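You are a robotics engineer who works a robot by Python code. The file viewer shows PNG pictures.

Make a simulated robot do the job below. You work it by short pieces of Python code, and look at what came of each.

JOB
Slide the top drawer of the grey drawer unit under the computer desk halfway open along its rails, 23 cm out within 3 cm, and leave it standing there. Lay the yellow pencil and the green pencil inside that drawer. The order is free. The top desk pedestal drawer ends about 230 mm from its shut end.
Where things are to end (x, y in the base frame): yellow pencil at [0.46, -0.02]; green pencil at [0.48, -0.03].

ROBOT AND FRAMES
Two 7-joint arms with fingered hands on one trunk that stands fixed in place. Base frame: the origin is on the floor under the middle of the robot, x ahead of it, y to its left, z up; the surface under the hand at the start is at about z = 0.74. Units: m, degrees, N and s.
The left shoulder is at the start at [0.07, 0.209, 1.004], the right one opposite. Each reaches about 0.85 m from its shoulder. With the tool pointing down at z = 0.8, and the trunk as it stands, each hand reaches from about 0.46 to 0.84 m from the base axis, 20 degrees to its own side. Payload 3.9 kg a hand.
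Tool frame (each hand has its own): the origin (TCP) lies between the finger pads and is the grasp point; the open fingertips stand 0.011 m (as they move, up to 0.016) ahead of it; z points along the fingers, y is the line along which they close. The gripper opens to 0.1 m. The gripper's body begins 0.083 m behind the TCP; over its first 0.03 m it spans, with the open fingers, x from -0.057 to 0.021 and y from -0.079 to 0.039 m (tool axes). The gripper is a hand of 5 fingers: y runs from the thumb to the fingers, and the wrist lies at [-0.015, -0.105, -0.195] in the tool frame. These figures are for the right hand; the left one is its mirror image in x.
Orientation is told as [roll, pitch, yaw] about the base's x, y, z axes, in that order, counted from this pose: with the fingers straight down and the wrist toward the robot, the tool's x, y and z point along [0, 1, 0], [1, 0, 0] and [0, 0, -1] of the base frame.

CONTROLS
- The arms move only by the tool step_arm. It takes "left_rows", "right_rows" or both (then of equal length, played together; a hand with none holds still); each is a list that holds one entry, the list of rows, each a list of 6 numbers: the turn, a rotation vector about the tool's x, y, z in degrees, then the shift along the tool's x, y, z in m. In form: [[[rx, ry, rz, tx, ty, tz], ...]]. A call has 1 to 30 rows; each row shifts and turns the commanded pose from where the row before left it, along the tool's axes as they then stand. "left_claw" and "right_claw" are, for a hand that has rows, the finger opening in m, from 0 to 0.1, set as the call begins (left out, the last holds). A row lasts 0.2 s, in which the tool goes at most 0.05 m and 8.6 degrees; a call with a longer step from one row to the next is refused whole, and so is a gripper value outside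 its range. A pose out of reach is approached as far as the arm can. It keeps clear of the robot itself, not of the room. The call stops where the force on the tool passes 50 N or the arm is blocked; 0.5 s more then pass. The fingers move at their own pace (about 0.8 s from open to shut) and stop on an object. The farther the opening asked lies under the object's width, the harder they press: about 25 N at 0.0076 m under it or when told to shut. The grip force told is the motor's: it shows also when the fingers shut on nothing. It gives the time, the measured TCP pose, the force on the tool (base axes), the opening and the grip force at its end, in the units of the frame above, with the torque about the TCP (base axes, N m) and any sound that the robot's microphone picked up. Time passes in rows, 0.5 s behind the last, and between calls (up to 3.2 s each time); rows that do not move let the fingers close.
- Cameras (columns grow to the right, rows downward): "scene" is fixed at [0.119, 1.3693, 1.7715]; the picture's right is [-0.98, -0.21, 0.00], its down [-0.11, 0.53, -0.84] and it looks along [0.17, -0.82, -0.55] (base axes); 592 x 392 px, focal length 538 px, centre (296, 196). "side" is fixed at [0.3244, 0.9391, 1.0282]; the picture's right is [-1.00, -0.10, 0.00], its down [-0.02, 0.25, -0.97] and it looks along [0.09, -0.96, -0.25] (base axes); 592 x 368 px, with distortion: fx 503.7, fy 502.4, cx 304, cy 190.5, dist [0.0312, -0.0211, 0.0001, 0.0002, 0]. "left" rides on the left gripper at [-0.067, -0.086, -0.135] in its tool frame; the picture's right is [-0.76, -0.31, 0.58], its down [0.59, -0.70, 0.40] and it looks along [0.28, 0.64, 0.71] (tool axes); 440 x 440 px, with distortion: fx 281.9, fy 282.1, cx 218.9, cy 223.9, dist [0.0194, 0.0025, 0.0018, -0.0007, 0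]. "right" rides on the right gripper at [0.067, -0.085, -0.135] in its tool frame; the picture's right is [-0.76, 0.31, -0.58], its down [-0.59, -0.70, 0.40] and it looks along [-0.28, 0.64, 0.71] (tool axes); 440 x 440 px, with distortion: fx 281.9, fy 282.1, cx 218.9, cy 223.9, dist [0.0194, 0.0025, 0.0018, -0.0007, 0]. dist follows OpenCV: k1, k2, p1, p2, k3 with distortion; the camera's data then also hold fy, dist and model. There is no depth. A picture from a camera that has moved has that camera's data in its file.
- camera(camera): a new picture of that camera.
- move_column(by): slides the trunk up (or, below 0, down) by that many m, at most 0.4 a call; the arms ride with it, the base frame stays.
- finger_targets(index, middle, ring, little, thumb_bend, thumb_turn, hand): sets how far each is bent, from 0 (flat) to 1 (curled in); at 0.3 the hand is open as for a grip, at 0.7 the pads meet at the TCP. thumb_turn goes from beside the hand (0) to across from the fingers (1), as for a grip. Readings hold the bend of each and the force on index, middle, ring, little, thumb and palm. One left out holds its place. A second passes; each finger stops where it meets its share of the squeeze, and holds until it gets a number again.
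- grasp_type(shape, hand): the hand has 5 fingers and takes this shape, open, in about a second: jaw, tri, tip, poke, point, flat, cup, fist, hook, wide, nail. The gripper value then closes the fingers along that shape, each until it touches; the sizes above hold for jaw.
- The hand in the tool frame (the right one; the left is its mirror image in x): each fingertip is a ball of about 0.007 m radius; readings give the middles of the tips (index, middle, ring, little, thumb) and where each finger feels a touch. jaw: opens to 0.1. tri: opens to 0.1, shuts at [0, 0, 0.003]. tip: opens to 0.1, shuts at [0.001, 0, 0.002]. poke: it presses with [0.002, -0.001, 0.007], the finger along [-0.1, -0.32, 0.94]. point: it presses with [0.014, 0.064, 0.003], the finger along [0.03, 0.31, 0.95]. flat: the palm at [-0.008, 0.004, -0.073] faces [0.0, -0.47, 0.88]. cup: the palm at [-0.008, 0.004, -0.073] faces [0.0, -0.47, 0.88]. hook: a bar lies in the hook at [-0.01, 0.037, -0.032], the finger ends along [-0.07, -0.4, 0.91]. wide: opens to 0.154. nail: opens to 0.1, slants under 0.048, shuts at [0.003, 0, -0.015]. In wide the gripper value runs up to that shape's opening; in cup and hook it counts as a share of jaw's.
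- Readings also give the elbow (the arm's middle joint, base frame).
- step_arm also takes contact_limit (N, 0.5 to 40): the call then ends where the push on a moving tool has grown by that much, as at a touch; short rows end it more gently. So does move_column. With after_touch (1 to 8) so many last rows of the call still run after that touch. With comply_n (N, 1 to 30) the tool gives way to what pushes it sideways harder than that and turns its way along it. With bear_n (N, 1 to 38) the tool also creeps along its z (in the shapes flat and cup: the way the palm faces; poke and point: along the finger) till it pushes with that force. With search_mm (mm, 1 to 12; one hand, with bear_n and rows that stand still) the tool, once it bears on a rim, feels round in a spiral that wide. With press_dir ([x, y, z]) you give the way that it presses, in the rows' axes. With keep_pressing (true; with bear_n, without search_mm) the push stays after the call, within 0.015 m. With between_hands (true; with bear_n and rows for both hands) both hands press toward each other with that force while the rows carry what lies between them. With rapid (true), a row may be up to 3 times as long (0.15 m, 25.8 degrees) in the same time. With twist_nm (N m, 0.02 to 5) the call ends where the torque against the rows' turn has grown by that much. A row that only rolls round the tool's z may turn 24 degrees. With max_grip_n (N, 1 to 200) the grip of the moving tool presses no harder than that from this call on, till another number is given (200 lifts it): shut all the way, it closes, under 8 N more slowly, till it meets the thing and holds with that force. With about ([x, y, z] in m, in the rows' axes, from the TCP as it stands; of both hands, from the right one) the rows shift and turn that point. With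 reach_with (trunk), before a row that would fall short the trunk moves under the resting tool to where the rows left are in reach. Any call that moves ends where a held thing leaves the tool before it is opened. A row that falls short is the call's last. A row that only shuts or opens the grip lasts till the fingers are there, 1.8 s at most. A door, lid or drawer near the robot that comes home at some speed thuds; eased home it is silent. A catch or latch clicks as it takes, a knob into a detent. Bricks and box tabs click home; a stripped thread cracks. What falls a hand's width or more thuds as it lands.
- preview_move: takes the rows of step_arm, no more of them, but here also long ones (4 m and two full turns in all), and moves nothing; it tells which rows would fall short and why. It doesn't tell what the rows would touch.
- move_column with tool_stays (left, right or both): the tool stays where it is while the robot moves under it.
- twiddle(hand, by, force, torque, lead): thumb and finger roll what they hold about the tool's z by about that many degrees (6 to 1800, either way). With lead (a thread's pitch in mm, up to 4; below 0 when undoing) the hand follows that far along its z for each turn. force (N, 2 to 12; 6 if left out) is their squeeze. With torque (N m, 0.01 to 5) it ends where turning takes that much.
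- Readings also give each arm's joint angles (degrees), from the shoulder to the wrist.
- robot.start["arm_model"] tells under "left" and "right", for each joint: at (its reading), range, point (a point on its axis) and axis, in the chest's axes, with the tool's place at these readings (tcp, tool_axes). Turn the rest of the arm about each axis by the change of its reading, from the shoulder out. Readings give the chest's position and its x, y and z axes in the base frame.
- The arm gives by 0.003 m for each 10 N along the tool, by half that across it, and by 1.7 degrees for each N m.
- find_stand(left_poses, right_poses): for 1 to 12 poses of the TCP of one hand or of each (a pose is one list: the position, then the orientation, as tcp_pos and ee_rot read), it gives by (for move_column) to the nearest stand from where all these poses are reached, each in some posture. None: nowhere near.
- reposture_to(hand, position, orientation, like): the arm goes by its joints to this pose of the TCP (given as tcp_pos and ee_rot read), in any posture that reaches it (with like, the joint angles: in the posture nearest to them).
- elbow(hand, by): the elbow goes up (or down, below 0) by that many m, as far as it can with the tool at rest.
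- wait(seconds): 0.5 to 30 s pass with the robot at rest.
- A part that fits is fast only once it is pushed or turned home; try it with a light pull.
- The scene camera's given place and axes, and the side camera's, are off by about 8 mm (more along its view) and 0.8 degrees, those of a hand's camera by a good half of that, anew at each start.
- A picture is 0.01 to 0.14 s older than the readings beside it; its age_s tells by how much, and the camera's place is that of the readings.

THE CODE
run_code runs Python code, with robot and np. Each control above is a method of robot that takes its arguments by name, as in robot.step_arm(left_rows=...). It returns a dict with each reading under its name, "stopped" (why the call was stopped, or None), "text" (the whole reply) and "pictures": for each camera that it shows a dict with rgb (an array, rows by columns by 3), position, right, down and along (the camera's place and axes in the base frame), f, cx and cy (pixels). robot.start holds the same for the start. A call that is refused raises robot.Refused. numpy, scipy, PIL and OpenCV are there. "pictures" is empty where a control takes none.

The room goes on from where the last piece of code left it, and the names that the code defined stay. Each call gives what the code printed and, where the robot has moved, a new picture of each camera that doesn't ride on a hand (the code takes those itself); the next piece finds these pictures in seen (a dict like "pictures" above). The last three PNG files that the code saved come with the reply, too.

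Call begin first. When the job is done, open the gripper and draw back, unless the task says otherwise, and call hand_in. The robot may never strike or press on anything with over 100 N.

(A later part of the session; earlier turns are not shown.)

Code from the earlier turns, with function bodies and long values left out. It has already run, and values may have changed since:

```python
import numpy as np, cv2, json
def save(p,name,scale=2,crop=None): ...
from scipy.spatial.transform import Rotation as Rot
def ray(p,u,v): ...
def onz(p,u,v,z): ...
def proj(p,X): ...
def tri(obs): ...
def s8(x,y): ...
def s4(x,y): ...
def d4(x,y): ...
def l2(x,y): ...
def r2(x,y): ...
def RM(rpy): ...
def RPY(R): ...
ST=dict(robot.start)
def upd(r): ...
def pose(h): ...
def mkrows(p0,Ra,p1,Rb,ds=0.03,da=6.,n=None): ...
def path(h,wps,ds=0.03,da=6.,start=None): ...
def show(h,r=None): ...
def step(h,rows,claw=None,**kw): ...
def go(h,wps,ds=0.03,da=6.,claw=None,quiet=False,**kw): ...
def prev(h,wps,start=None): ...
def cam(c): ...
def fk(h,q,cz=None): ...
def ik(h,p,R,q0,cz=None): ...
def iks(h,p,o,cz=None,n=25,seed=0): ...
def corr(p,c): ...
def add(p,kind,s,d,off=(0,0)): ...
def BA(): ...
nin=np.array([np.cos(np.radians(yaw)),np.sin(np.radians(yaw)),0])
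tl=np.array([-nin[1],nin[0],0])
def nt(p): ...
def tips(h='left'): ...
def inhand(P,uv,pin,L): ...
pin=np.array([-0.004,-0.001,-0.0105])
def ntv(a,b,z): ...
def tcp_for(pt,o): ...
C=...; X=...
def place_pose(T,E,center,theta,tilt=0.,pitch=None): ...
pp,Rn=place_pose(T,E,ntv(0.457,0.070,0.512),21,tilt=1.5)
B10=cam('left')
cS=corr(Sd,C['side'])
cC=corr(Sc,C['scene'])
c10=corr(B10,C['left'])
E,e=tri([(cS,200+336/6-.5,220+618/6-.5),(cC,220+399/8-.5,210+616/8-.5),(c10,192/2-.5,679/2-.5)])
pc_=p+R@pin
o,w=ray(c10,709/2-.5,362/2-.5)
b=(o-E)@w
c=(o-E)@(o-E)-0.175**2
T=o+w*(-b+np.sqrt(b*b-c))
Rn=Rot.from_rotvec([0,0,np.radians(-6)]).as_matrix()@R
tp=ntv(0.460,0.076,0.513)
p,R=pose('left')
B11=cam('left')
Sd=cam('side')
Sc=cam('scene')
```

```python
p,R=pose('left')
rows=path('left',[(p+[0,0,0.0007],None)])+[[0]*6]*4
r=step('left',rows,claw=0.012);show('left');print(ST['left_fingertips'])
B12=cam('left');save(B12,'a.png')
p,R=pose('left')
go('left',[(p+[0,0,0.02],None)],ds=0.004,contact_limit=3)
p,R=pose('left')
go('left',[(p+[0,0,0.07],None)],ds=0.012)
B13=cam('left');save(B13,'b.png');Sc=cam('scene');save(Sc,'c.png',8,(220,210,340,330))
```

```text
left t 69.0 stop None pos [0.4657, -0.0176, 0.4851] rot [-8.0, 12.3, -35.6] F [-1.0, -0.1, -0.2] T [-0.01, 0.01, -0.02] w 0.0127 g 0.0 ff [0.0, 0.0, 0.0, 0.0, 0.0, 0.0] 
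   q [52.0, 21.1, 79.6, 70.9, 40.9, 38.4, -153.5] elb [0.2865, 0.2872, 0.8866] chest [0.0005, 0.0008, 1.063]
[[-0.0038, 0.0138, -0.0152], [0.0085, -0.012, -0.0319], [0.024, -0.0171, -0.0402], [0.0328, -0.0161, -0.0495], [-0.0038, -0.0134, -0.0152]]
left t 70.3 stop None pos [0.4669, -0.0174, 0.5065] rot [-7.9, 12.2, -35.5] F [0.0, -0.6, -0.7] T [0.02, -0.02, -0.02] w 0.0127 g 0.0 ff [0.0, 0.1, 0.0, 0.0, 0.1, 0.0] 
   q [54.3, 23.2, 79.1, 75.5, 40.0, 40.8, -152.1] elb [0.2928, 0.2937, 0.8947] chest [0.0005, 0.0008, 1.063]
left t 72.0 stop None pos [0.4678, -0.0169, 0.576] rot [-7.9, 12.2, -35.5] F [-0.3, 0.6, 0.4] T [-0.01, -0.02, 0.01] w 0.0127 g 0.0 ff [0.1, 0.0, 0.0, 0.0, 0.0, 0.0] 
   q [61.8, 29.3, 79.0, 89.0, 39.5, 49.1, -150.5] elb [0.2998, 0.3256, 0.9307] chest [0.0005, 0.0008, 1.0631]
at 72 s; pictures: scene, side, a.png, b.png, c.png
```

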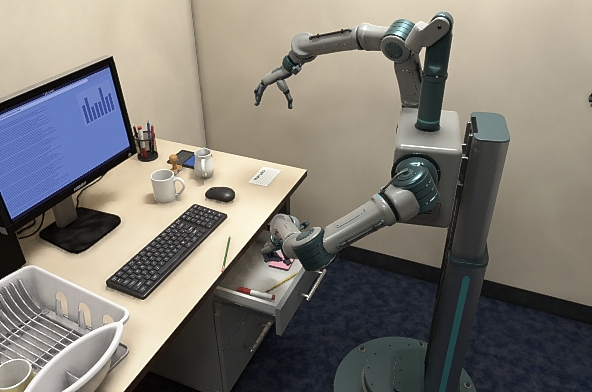

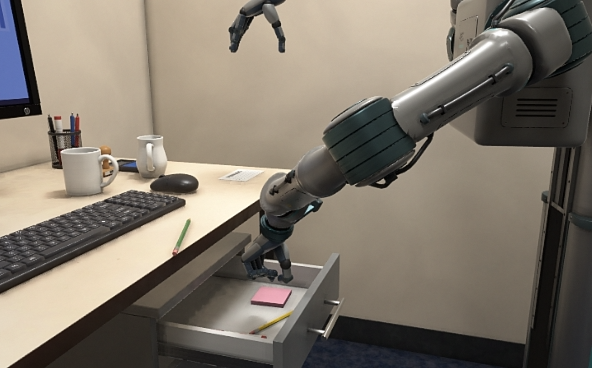

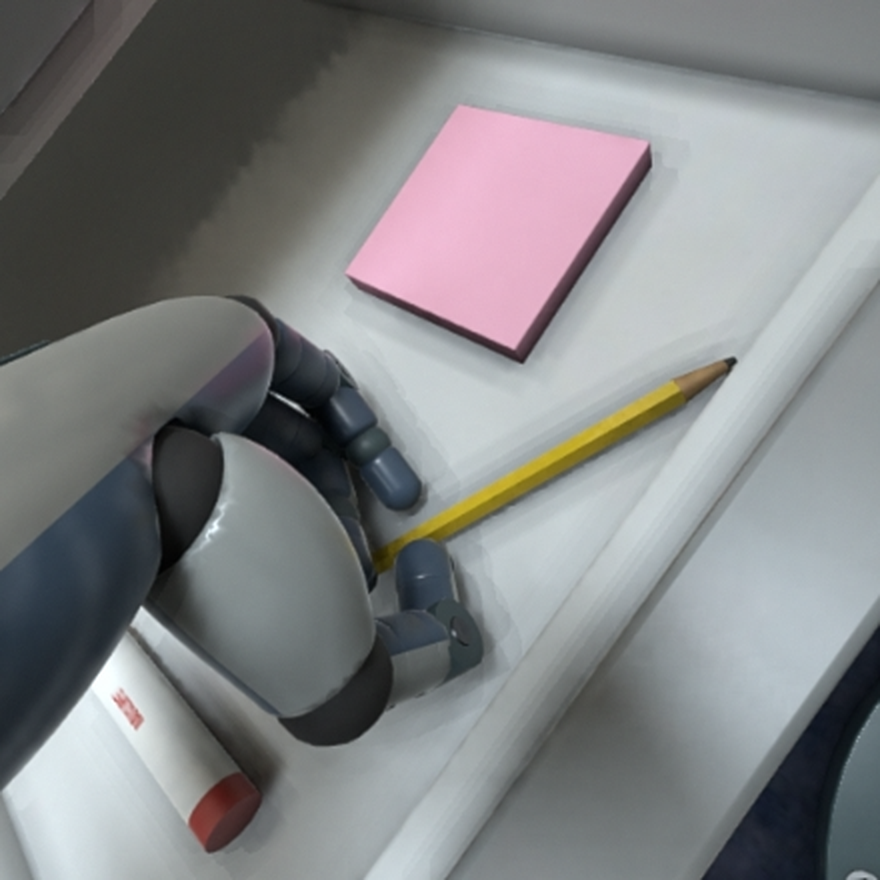

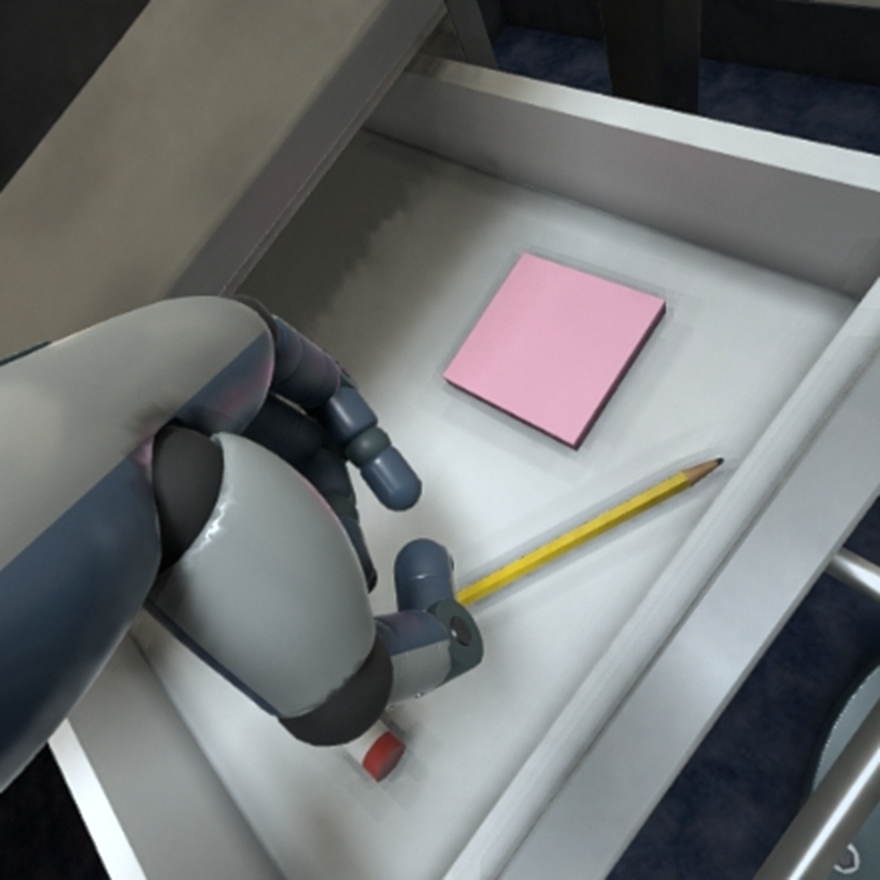

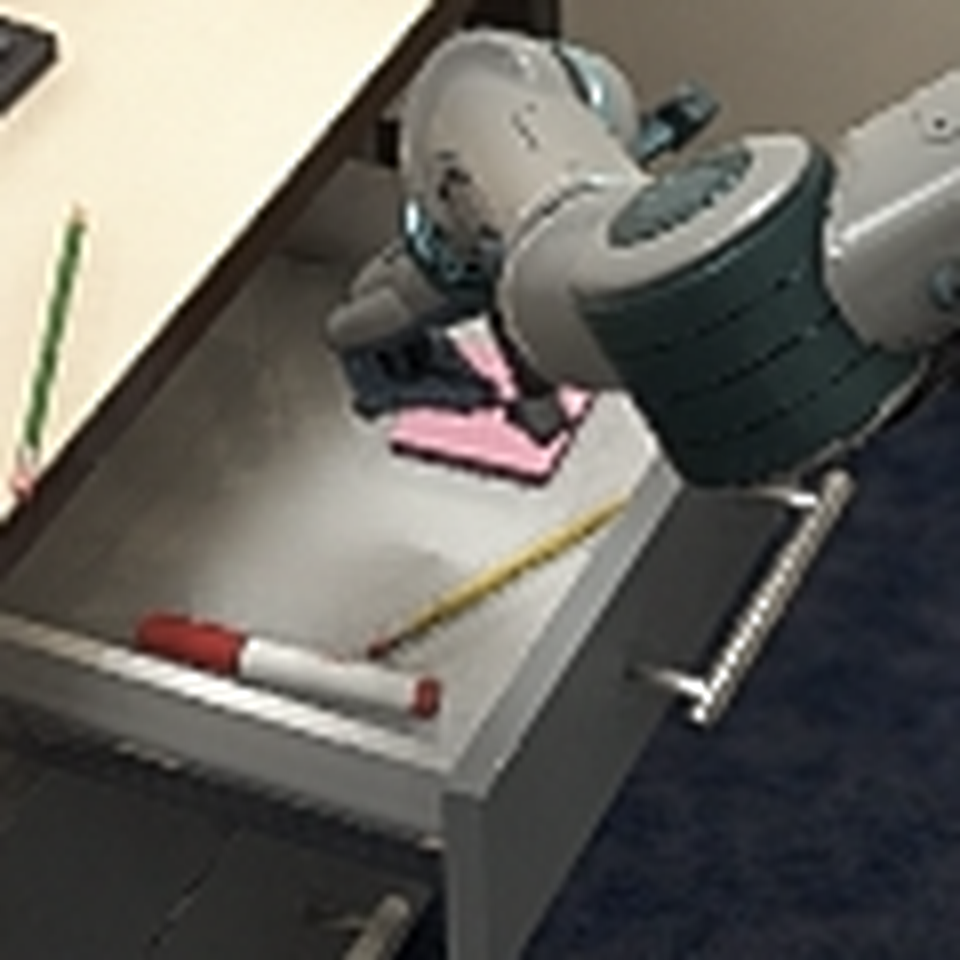

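```python
Gc=(X['ge']+X['gt'])/2;d=X['ge']-X['gt'];Gyaw=np.degrees(np.arctan2(-d[0],d[1]));og=[0,0,Gyaw]
mid=np.array([-0.003,-0.0007,-0.0147])
tg=Gc-RM(og)@mid;tg[2]=0.80
W=[(ntv(0.438,0.08,0.64),[0,8,-28]),(ntv(0.438,0.08,0.80),[0,5,-20]),([0.53,0.10,0.81],[0,0,0]),(tg,og)]
r=prev('left',W)
go('left',W[:2],ds=0.02,da=4,claw=0.018)
G1=cam('left');save(G1,'a.png')
go('left',W[2:],ds=0.02,da=4)
G2=cam('left');save(G2,'b.png');print(Gc,Gyaw)
```

```text
6 every row is in reach
left fingertips at the last pose, as now bent (base frame): [[0.613, 0.158, 0.815], [0.586, 0.165, 0.832], [0.578, 0.179, 0.841], [0.578, 0.188, 0.849], [0.586, 0.153, 0.815]]
left t 74.8 stop None pos [0.4438, -0.0128, 0.7999] rot [-0.2, 5.3, -20.2] F [1.6, 0.7, 0.3] T [-0.01, -0.01, 0.0] w 0.0179 g 0.1 ff [0.0, 0.0, 0.0, 0.1, 0.0, 0.0] 
   q [84.0, 38.2, 85.1, 123.4, 25.9, 87.3, -134.2] elb [0.3148, 0.3635, 1.0355] chest [-0.0006, -0.0004, 1.0635]
left t 77.9 stop None pos [0.599, 0.158, 0.8016] rot [0.1, -0.1, 10.3] F [0.1, 0.1, -0.4] T [-0.02, 0.0, -0.01] w 0.0179 g 0.1 ff [0.1, 0.0, 0.1, 0.0, 0.1, 0.0] 
   q [82.3, 49.9, 88.5, 104.2, 23.9, 83.6, -131.0] elb [0.2767, 0.4098, 1.0324] chest [-0.0003, 0.0006, 1.0643]
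[0.5986 0.1562 0.7425] 10.387016732904067
at 78 s; pictures: scene, side, a.png, b.png
```

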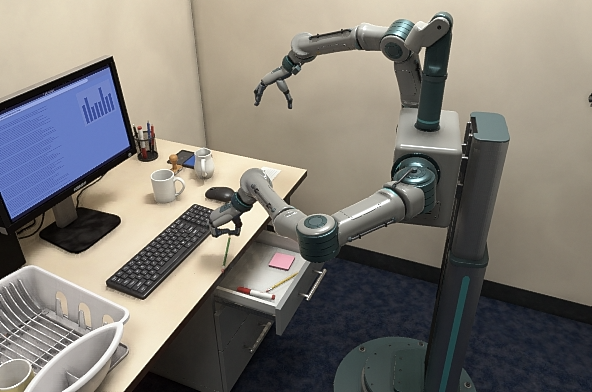

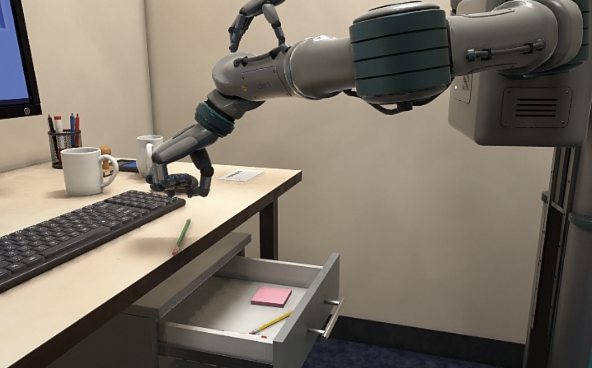

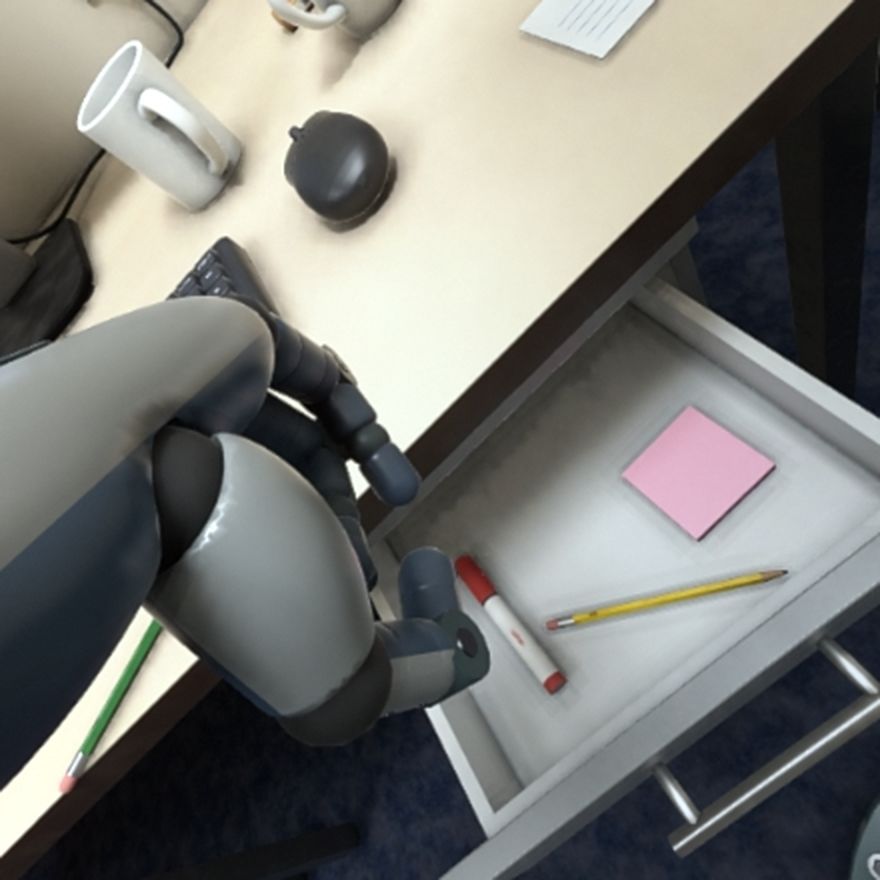

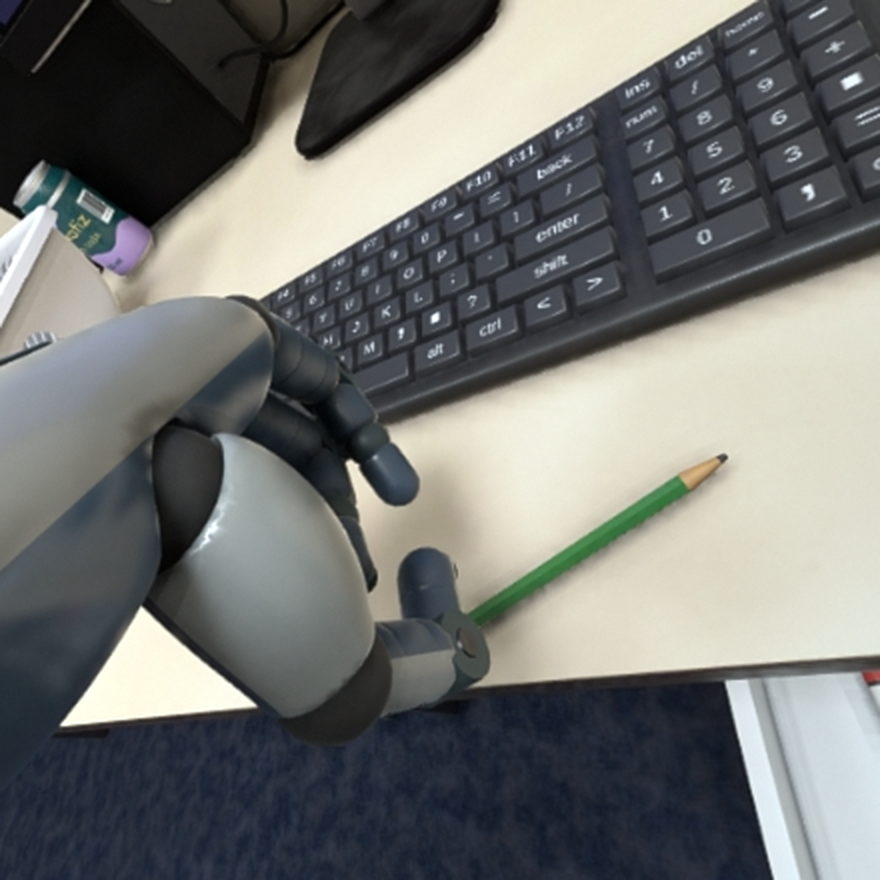

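```python
cg1=corr(G1,C['left']);cg2=corr(G2,C['left'])
ye2=onz(cg1,547/2-.5,626/2-.5,0.4925);yt2=onz(cg1,788/2-.5,572/2-.5,0.4925)
print('yellow in drawer',nt(ye2),nt(yt2),(ye2+yt2)/2,np.linalg.norm(ye2-yt2))
print('pad',nt(onz(cg1,697/2-.5,538/2-.5,0.4964)),'marker',nt(onz(cg1,524/2-.5,643/2-.5,0.496)))
gt=onz(cg2,727/2-.5,456/2-.5,0.7435);g1=onz(cg2,480/2-.5,614/2-.5,0.7435);g2=onz(cg2,686/2-.5,482/2-.5,0.7435);ge=onz(cg1,65/2-.5,789/2-.5,0.7435)
print(gt,g1,g2,ge,np.linalg.norm(ge-gt))
print('keyboard edge',onz(cg2,390/2-.5,423/2-.5,0.74))
ax=(g1-gt)/np.linalg.norm(g1-gt);print(np.degrees(np.arctan2(-ax[0],ax[1])),gt+ax*0.0875)
tg=gt+ax*0.0875-RM(og)@mid;tg[2]=0.748
go('left',[(tg,og)],ds=0.008)
G3=cam('left');save(G3,'a.png');save(cam('side'),'b.png',8,(130,180,230,270));print(tips()[[0,4]].mean(0))
```

```text
yellow in drawer [0.4942 0.1457 0.4925] [ 0.4194 -0.013   0.4925] [ 0.4606 -0.0301  0.4925] 0.17545964711829465
pad [0.4716 0.0132 0.4964] marker [0.4947 0.1687 0.496 ]
[0.6154 0.0726 0.7435] [0.5976 0.1755 0.7435] [0.6128 0.0875 0.7435] [0.5792 0.2388 0.7435] 0.17017000932741216
keyboard edge [0.7132 0.2057 0.74  ]
9.847277778372439 [0.6005 0.1588 0.7435]
left t 79.8 stop None pos [0.6009, 0.1632, 0.7474] rot [0.2, -0.1, 10.3] F [-0.8, 0.5, 0.0] T [-0.02, -0.01, 0.0] w 0.0179 g 0.1 ff [0.1, 0.1, 0.1, 0.0, 0.0, 0.0] 
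   q [77.8, 48.8, 85.8, 101.1, 20.9, 77.2, -126.1] elb [0.276, 0.4057, 1.0126] chest [-0.0003, 0.0006, 1.0643]
[0.6009 0.1601 0.7624]
at 80 s; pictures: scene, side, a.png, b.png
```

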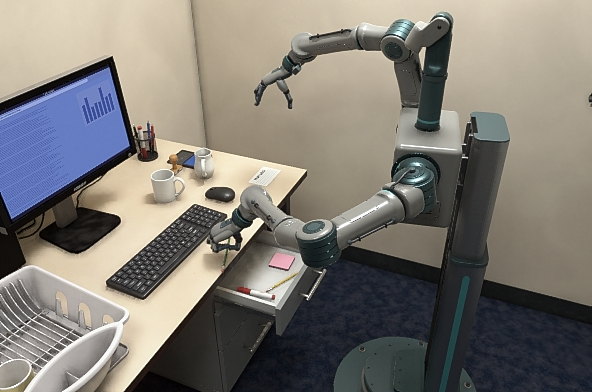

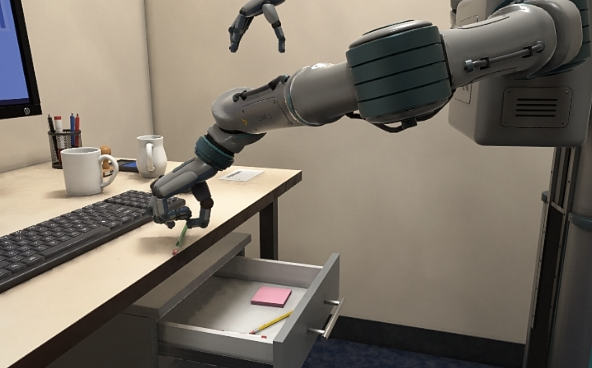

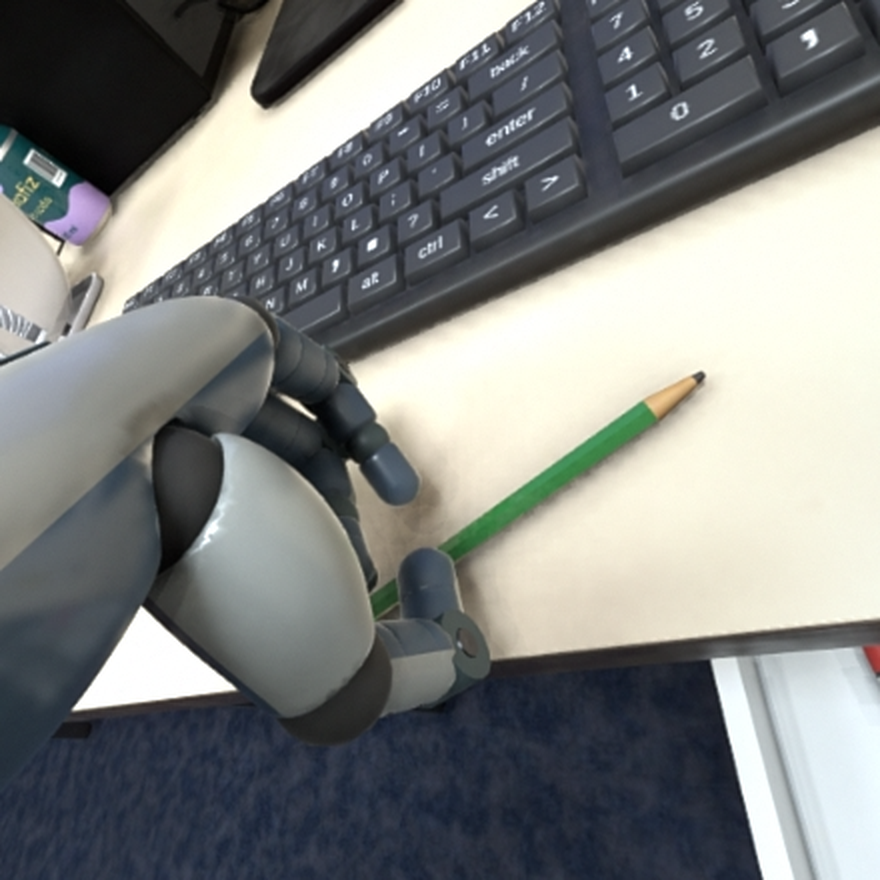

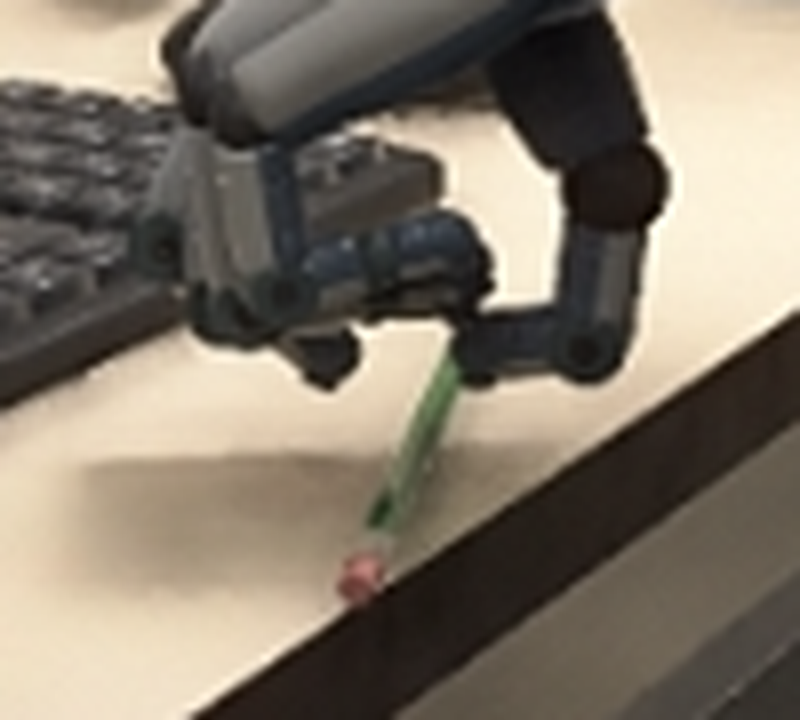

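```python
p,R=pose('left')
go('left',[(p+[-0.0012,0,-0.008],None)],ds=0.004,contact_limit=2)
p,R=pose('left')
r=go('left',[(p+[0,0,-0.010],None)],ds=0.0015,contact_limit=2)
print(tips()[[0,4]].mean(0),ST['left_touch'])
G4=cam('left');save(G4,'a.png',4,(130,170,350,390))
p,R=pose('left')
if p[2]<0.7352:
    r=step('left',[[0]*6]*3,bear_n=3);show('left')
    r=step('left',[[0]*6]*6,claw=0.0,bear_n=3,max_grip_n=5);show('left');print(ST['left_fingertips'],ST.get('left_touch'))
    p,R=pose('left')
    r=go('left',[(p+[0,0,0.032],None)],ds=0.008);print(ST['left_fingertips'],ST.get('left_touch'))
G5=cam('left');save(G5,'b.png');save(cam('side'),'c.png',8,(130,180,230,270))
```

```text
left t 80.8 stop None pos [0.6, 0.1626, 0.7385] rot [0.2, -0.1, 10.3] F [0.8, 0.5, -0.2] T [0.0, 0.0, -0.01] w 0.0179 g 0.1 ff [0.1, 0.1, 0.0, 0.0, 0.1, 0.0] 
   q [77.0, 48.5, 85.3, 100.7, 20.3, 76.3, -125.1] elb [0.2765, 0.4051, 1.0112] chest [-0.0003, 0.0006, 1.0643]
left t 82.7 stop stopped in row 7 (left hand): the force on the tool changed by as much as was asked; the commanded pose now lies on the row's line, as far along as the tool got pos [0.6008, 0.1632, 0.7336] rot [0.1, -0.2, 10.3] F [-0.5, -0.3, 1.8] T [0.0, -0.03, -0.01] w 0.0184 g 0.0 ff [1.6, 0.0, 0.1, 0.0, 0.0, 0.0] 
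   q [76.6, 48.4, 85.0, 100.4, 19.9, 75.6, -124.4] elb [0.2779, 0.4055, 1.0105] chest [-0.0006, 0.0005, 1.0643]
[0.6007 0.1601 0.7486] [[-0.0059, 0.015, -0.006], None, None, None, None]
left t 83.6 stop None pos [0.6008, 0.1631, 0.734] rot [0.1, -0.3, 10.3] F [-0.7, 0.4, 3.9] T [0.02, -0.08, 0.0] w 0.0176 g 0.1 ff [3.8, 0.0, 0.0, 0.0, 0.1, 0.0] 
   q [76.6, 48.4, 84.9, 100.4, 19.8, 75.6, -124.2] elb [0.2779, 0.4055, 1.0105] chest [-0.0002, -0.0017, 1.0634]
left t 86.2 stop None pos [0.601, 0.1623, 0.7329] rot [0.1, -0.1, 10.3] F [0.4, 1.0, 3.1] T [-0.05, 0.01, 0.01] w 0.0003 g 5.4 ff [5.0, 0.0, 0.0, 0.0, 5.2, 0.0] 
   q [76.5, 48.4, 84.8, 100.3, 19.9, 75.5, -124.2] elb [0.2771, 0.4041, 1.0093] chest [-0.0, -0.0016, 1.0633]
[[-0.0055, 0.0056, -0.0166], [0.0079, -0.0159, -0.0458], [0.0224, -0.0185, -0.0523], [0.0323, -0.0166, -0.0595], [-0.0031, -0.0099, -0.0169]] [[-0.0049, 0.0036, -0.0132], None, None, None, [-0.0029, -0.0043, -0.0132]]
left t 87.4 stop None pos [0.6003, 0.1623, 0.763] rot [0.2, -0.1, 10.3] F [0.2, 0.5, 0.4] T [0.01, -0.03, 0.03] w 0.0002 g 4.7 ff [3.7, 0.0, 0.0, 0.0, 3.7, 0.0] 
   q [80.3, 49.3, 84.9, 102.4, 22.4, 78.4, -126.5] elb [0.2778, 0.4095, 1.0264] chest [0.0003, -0.0017, 1.0633]
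[[-0.0055, 0.0056, -0.0166], [0.0079, -0.0159, -0.0458], [0.0224, -0.0185, -0.0523], [0.0323, -0.0166, -0.0595], [-0.0031, -0.0099, -0.0169]] [[-0.0027, 0.0014, -0.0108], None, None, None, [-0.002, -0.004, -0.0111]]
at 87 s; pictures: scene, side, a.png, b.png, c.png
```

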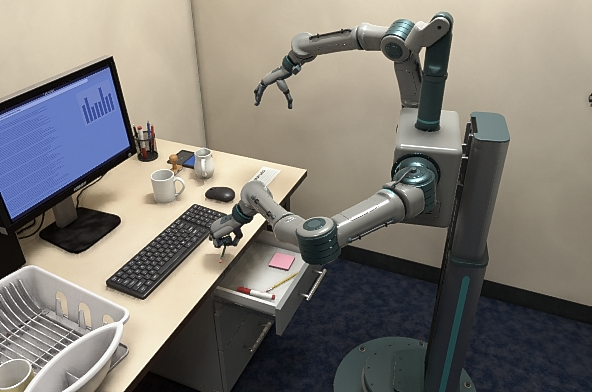

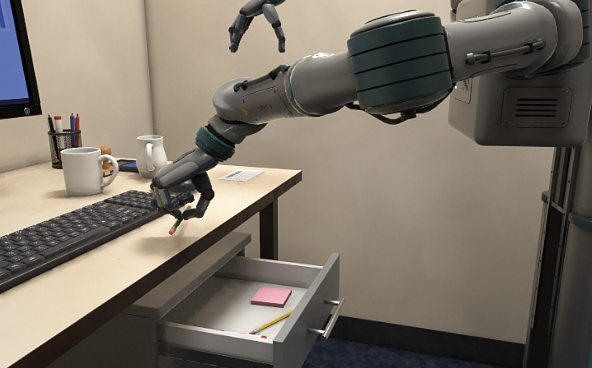

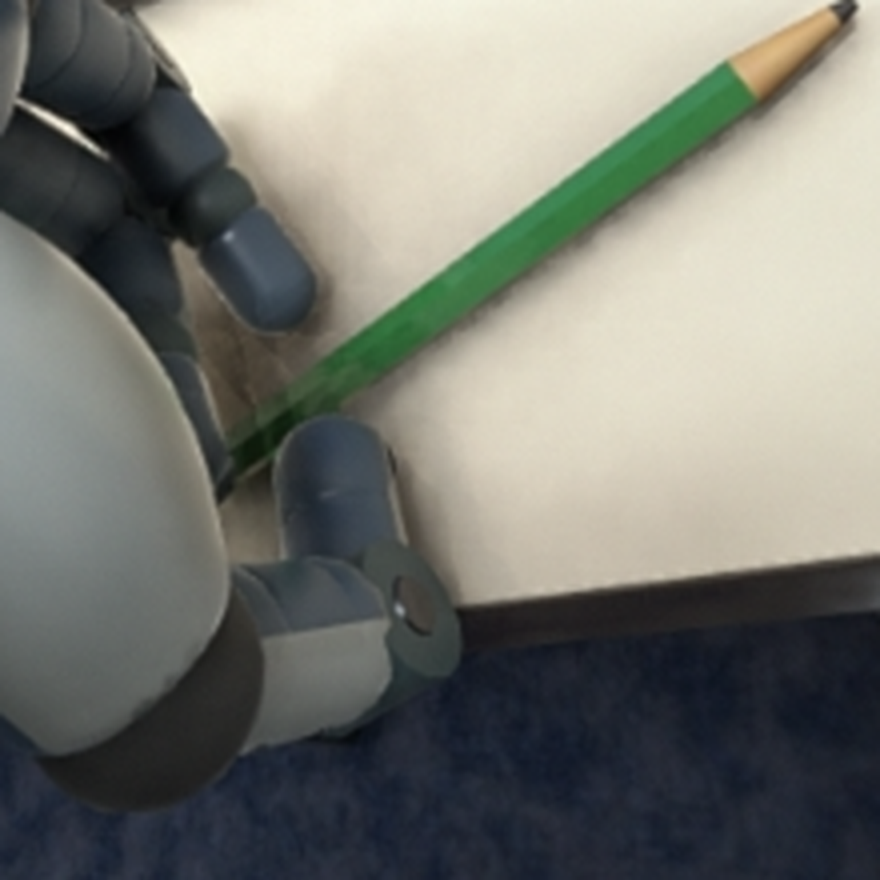

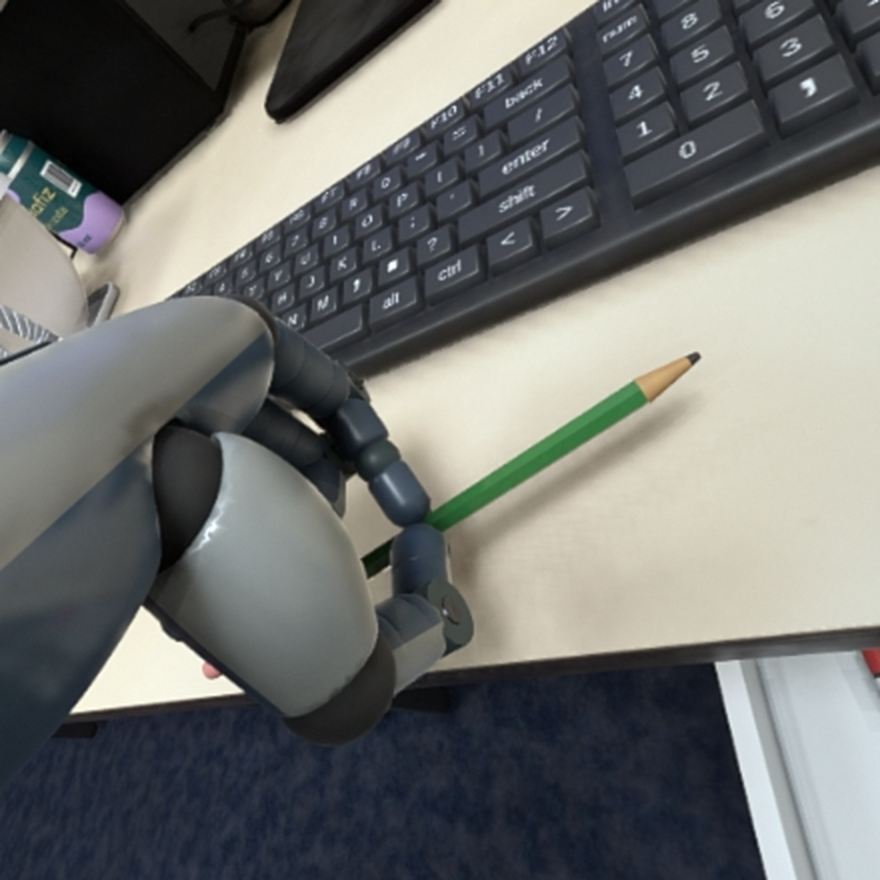

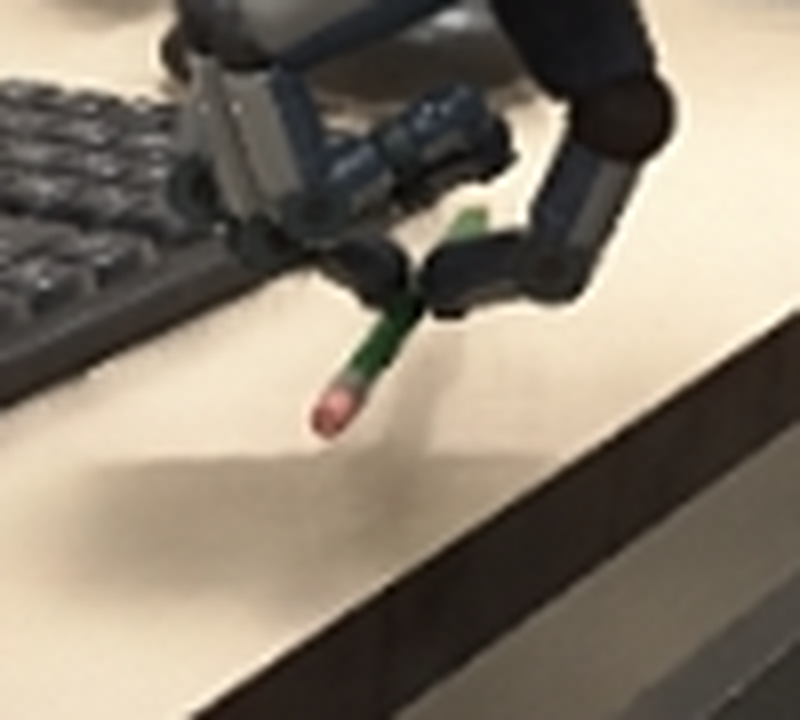

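```python
p,R=pose('left');od=[0,13,-33.0]
W=[(p+[0,0,0.02],None),(tcp_for(ntv(0.54,0.10,0.797),[0,2,-12]),[0,2,-12]),(tcp_for(ntv(0.438,0.075,0.797),[0,5,-24]),[0,5,-24]),(tcp_for(ntv(0.44,0.075,0.66),od),od),(tcp_for(ntv(0.478,0.072,0.58),od),od),(tcp_for(ntv(0.481,0.069,0.545),od),od)]
r=prev('left',W)
if 'every row' in r['text']:
    go('left',W,ds=0.014,da=3)
G6=cam('left');save(G6,'a.png');Sd=cam('side');Sc=cam('scene')
save(Sd,'b.png',6,(200,220,350,350));save(Sc,'c.png',8,(220,210,340,330));print(ST['left_fingertips'],ST.get('left_touch'))
```

```text
9 every row is in reach
left fingertips at the last pose, as now bent (base frame): [[0.491, -0.038, 0.549], [0.486, -0.019, 0.583], [0.493, -0.006, 0.59], [0.501, 0.0, 0.597], [0.479, -0.028, 0.553]]
left t 96.7 stop None pos [0.4858, -0.0306, 0.5345] rot [-0.5, 12.8, -33.2] F [0.3, -0.4, -0.1] T [0.0, 0.03, 0.03] w 0.0002 g 4.9 ff [4.2, 0.0, 0.0, 0.1, 4.2, 0.0] 
   q [59.0, 19.3, 77.2, 76.9, 31.4, 51.2, -147.4] elb [0.3108, 0.2771, 0.9114] chest [-0.0007, -0.0001, 1.0638]
[[-0.0055, 0.0056, -0.0166], [0.0079, -0.0159, -0.0458], [0.0233, -0.0193, -0.053], [0.0323, -0.0166, -0.0595], [-0.003, -0.0086, -0.0153]] [[-0.0032, 0.0028, -0.0113], None, None, None, [-0.0025, -0.0035, -0.0104]]
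at 97 s; pictures: scene, side, a.png, b.png, c.png
```

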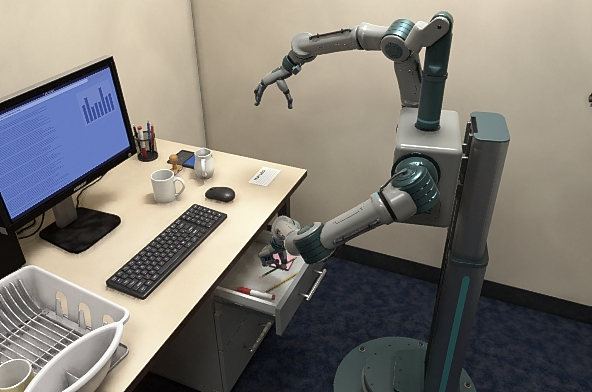

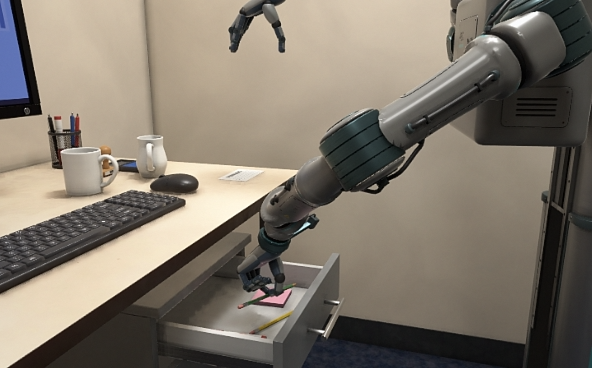

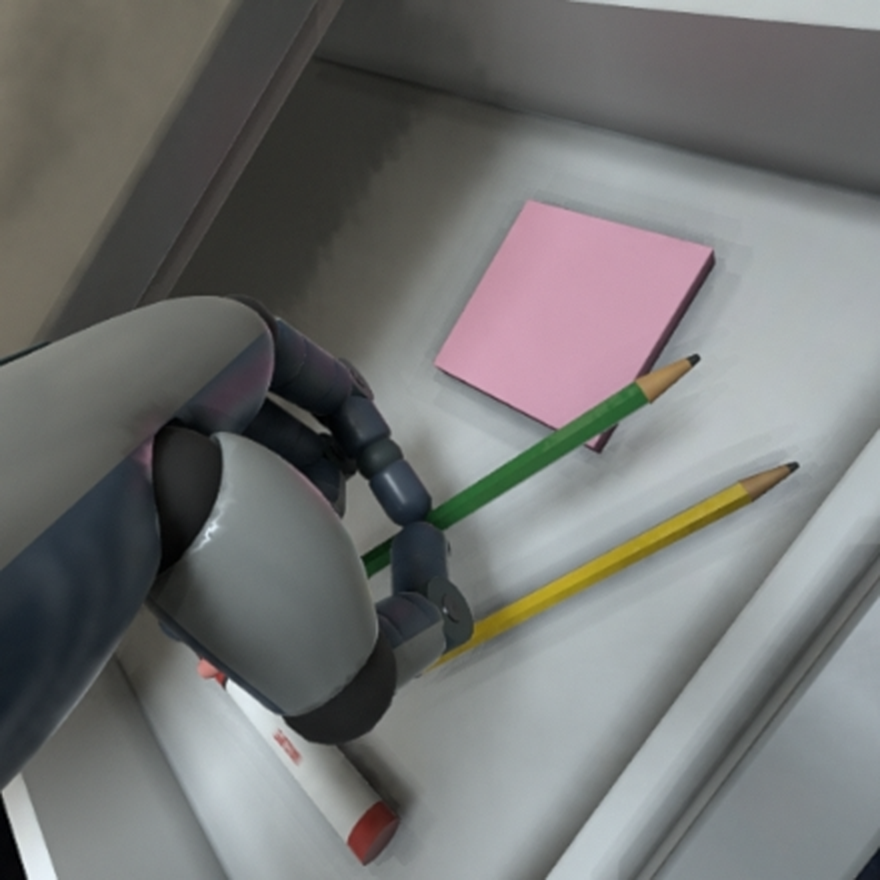

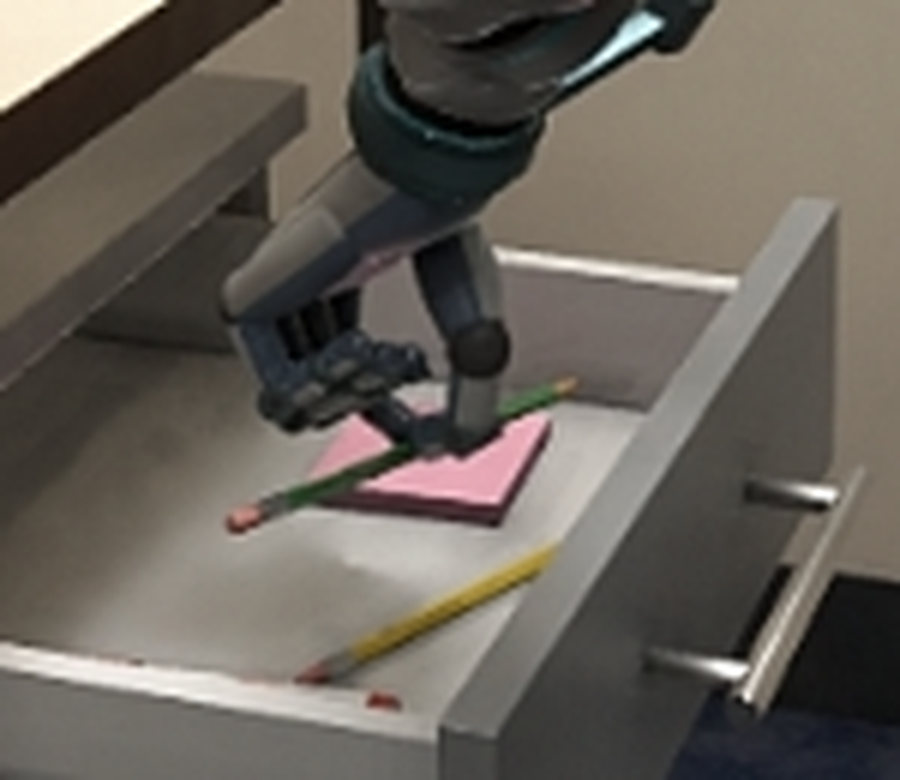

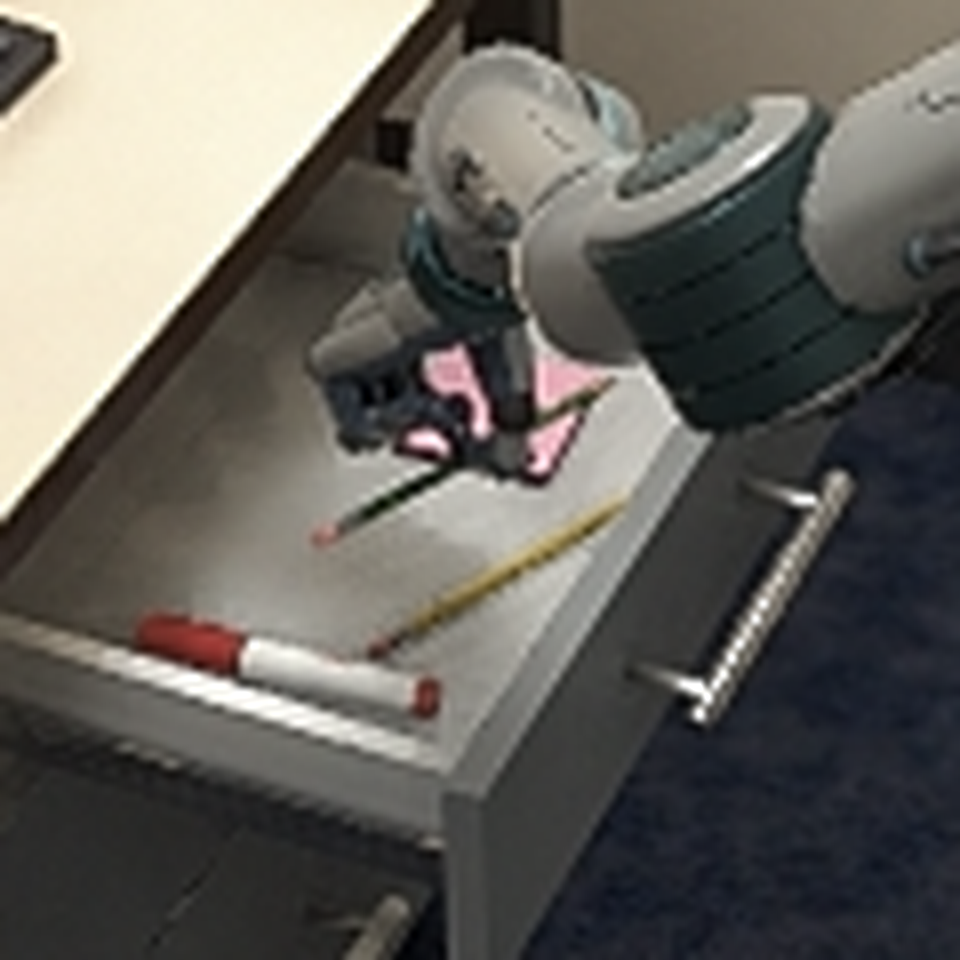

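```python
cS=corr(Sd,C['side']);cC=corr(Sc,C['scene']);c6=corr(G6,C['left'])
E,e=tri([(cS,200+231/6-.5,220+523/6-.5),(cC,220+315/8-.5,210+539/8-.5),(c6,203/2-.5,670/2-.5)]);print('er',nt(E),e)
T,e=tri([(cS,200+579/6-.5,220+382/6-.5),(cC,220+615/8-.5,210+381/8-.5),(c6,699/2-.5,357/2-.5)]);print('tip',nt(T),e)
print('yellow',nt(onz(c6,798/2-.5,465/2-.5,0.4925)),nt(onz(c6,470/2-.5,638/2-.5,0.4925)),'pad',nt(onz(c6,598/2-.5,452/2-.5,0.488)))
pp,Rn=place_pose(T,E,ntv(0.481,0.068,0.506),25,tilt=0.5);print(pp,RPY(Rn))
r=go('left',[(pp,Rn)],ds=0.006,da=2,contact_limit=2.5)
G7=cam('left');save(G7,'a.png');Sd=cam('side');Sc=cam('scene')
save(Sd,'b.png',6,(200,220,350,350));save(Sc,'c.png',8,(220,210,340,330))
```

```text
er [0.5183 0.1452 0.5463] [0.000622413559567102, 0.0009750831094553094, 0.0015935664377599705]
tip [ 0.4491 -0.0155  0.5352] [0.0012087247346645382, 0.0009948749417870858, 0.0017518334713589852]
yellow [ 0.419  -0.0126  0.4925] [0.4683 0.0931 0.4925] pad [0.4709 0.0142 0.488 ]
[ 0.4838 -0.0273  0.4995] [ -3.6926  12.8949 -35.6083]
left t 98.4 stop None pos [0.4831, -0.0233, 0.4991] rot [-3.0, 13.0, -35.3] F [0.1, -0.3, 0.2] T [0.0, 0.0, 0.03] w 0.0002 g 4.9 ff [4.2, 0.1, 0.1, 0.0, 4.3, 0.1] 
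   q [55.7, 17.8, 77.0, 69.8, 37.4, 43.3, -151.5] elb [0.2996, 0.27, 0.8985] chest [-0.0008, -0.0001, 1.0638]
at 98 s; pictures: scene, side, a.png, b.png, c.png
```

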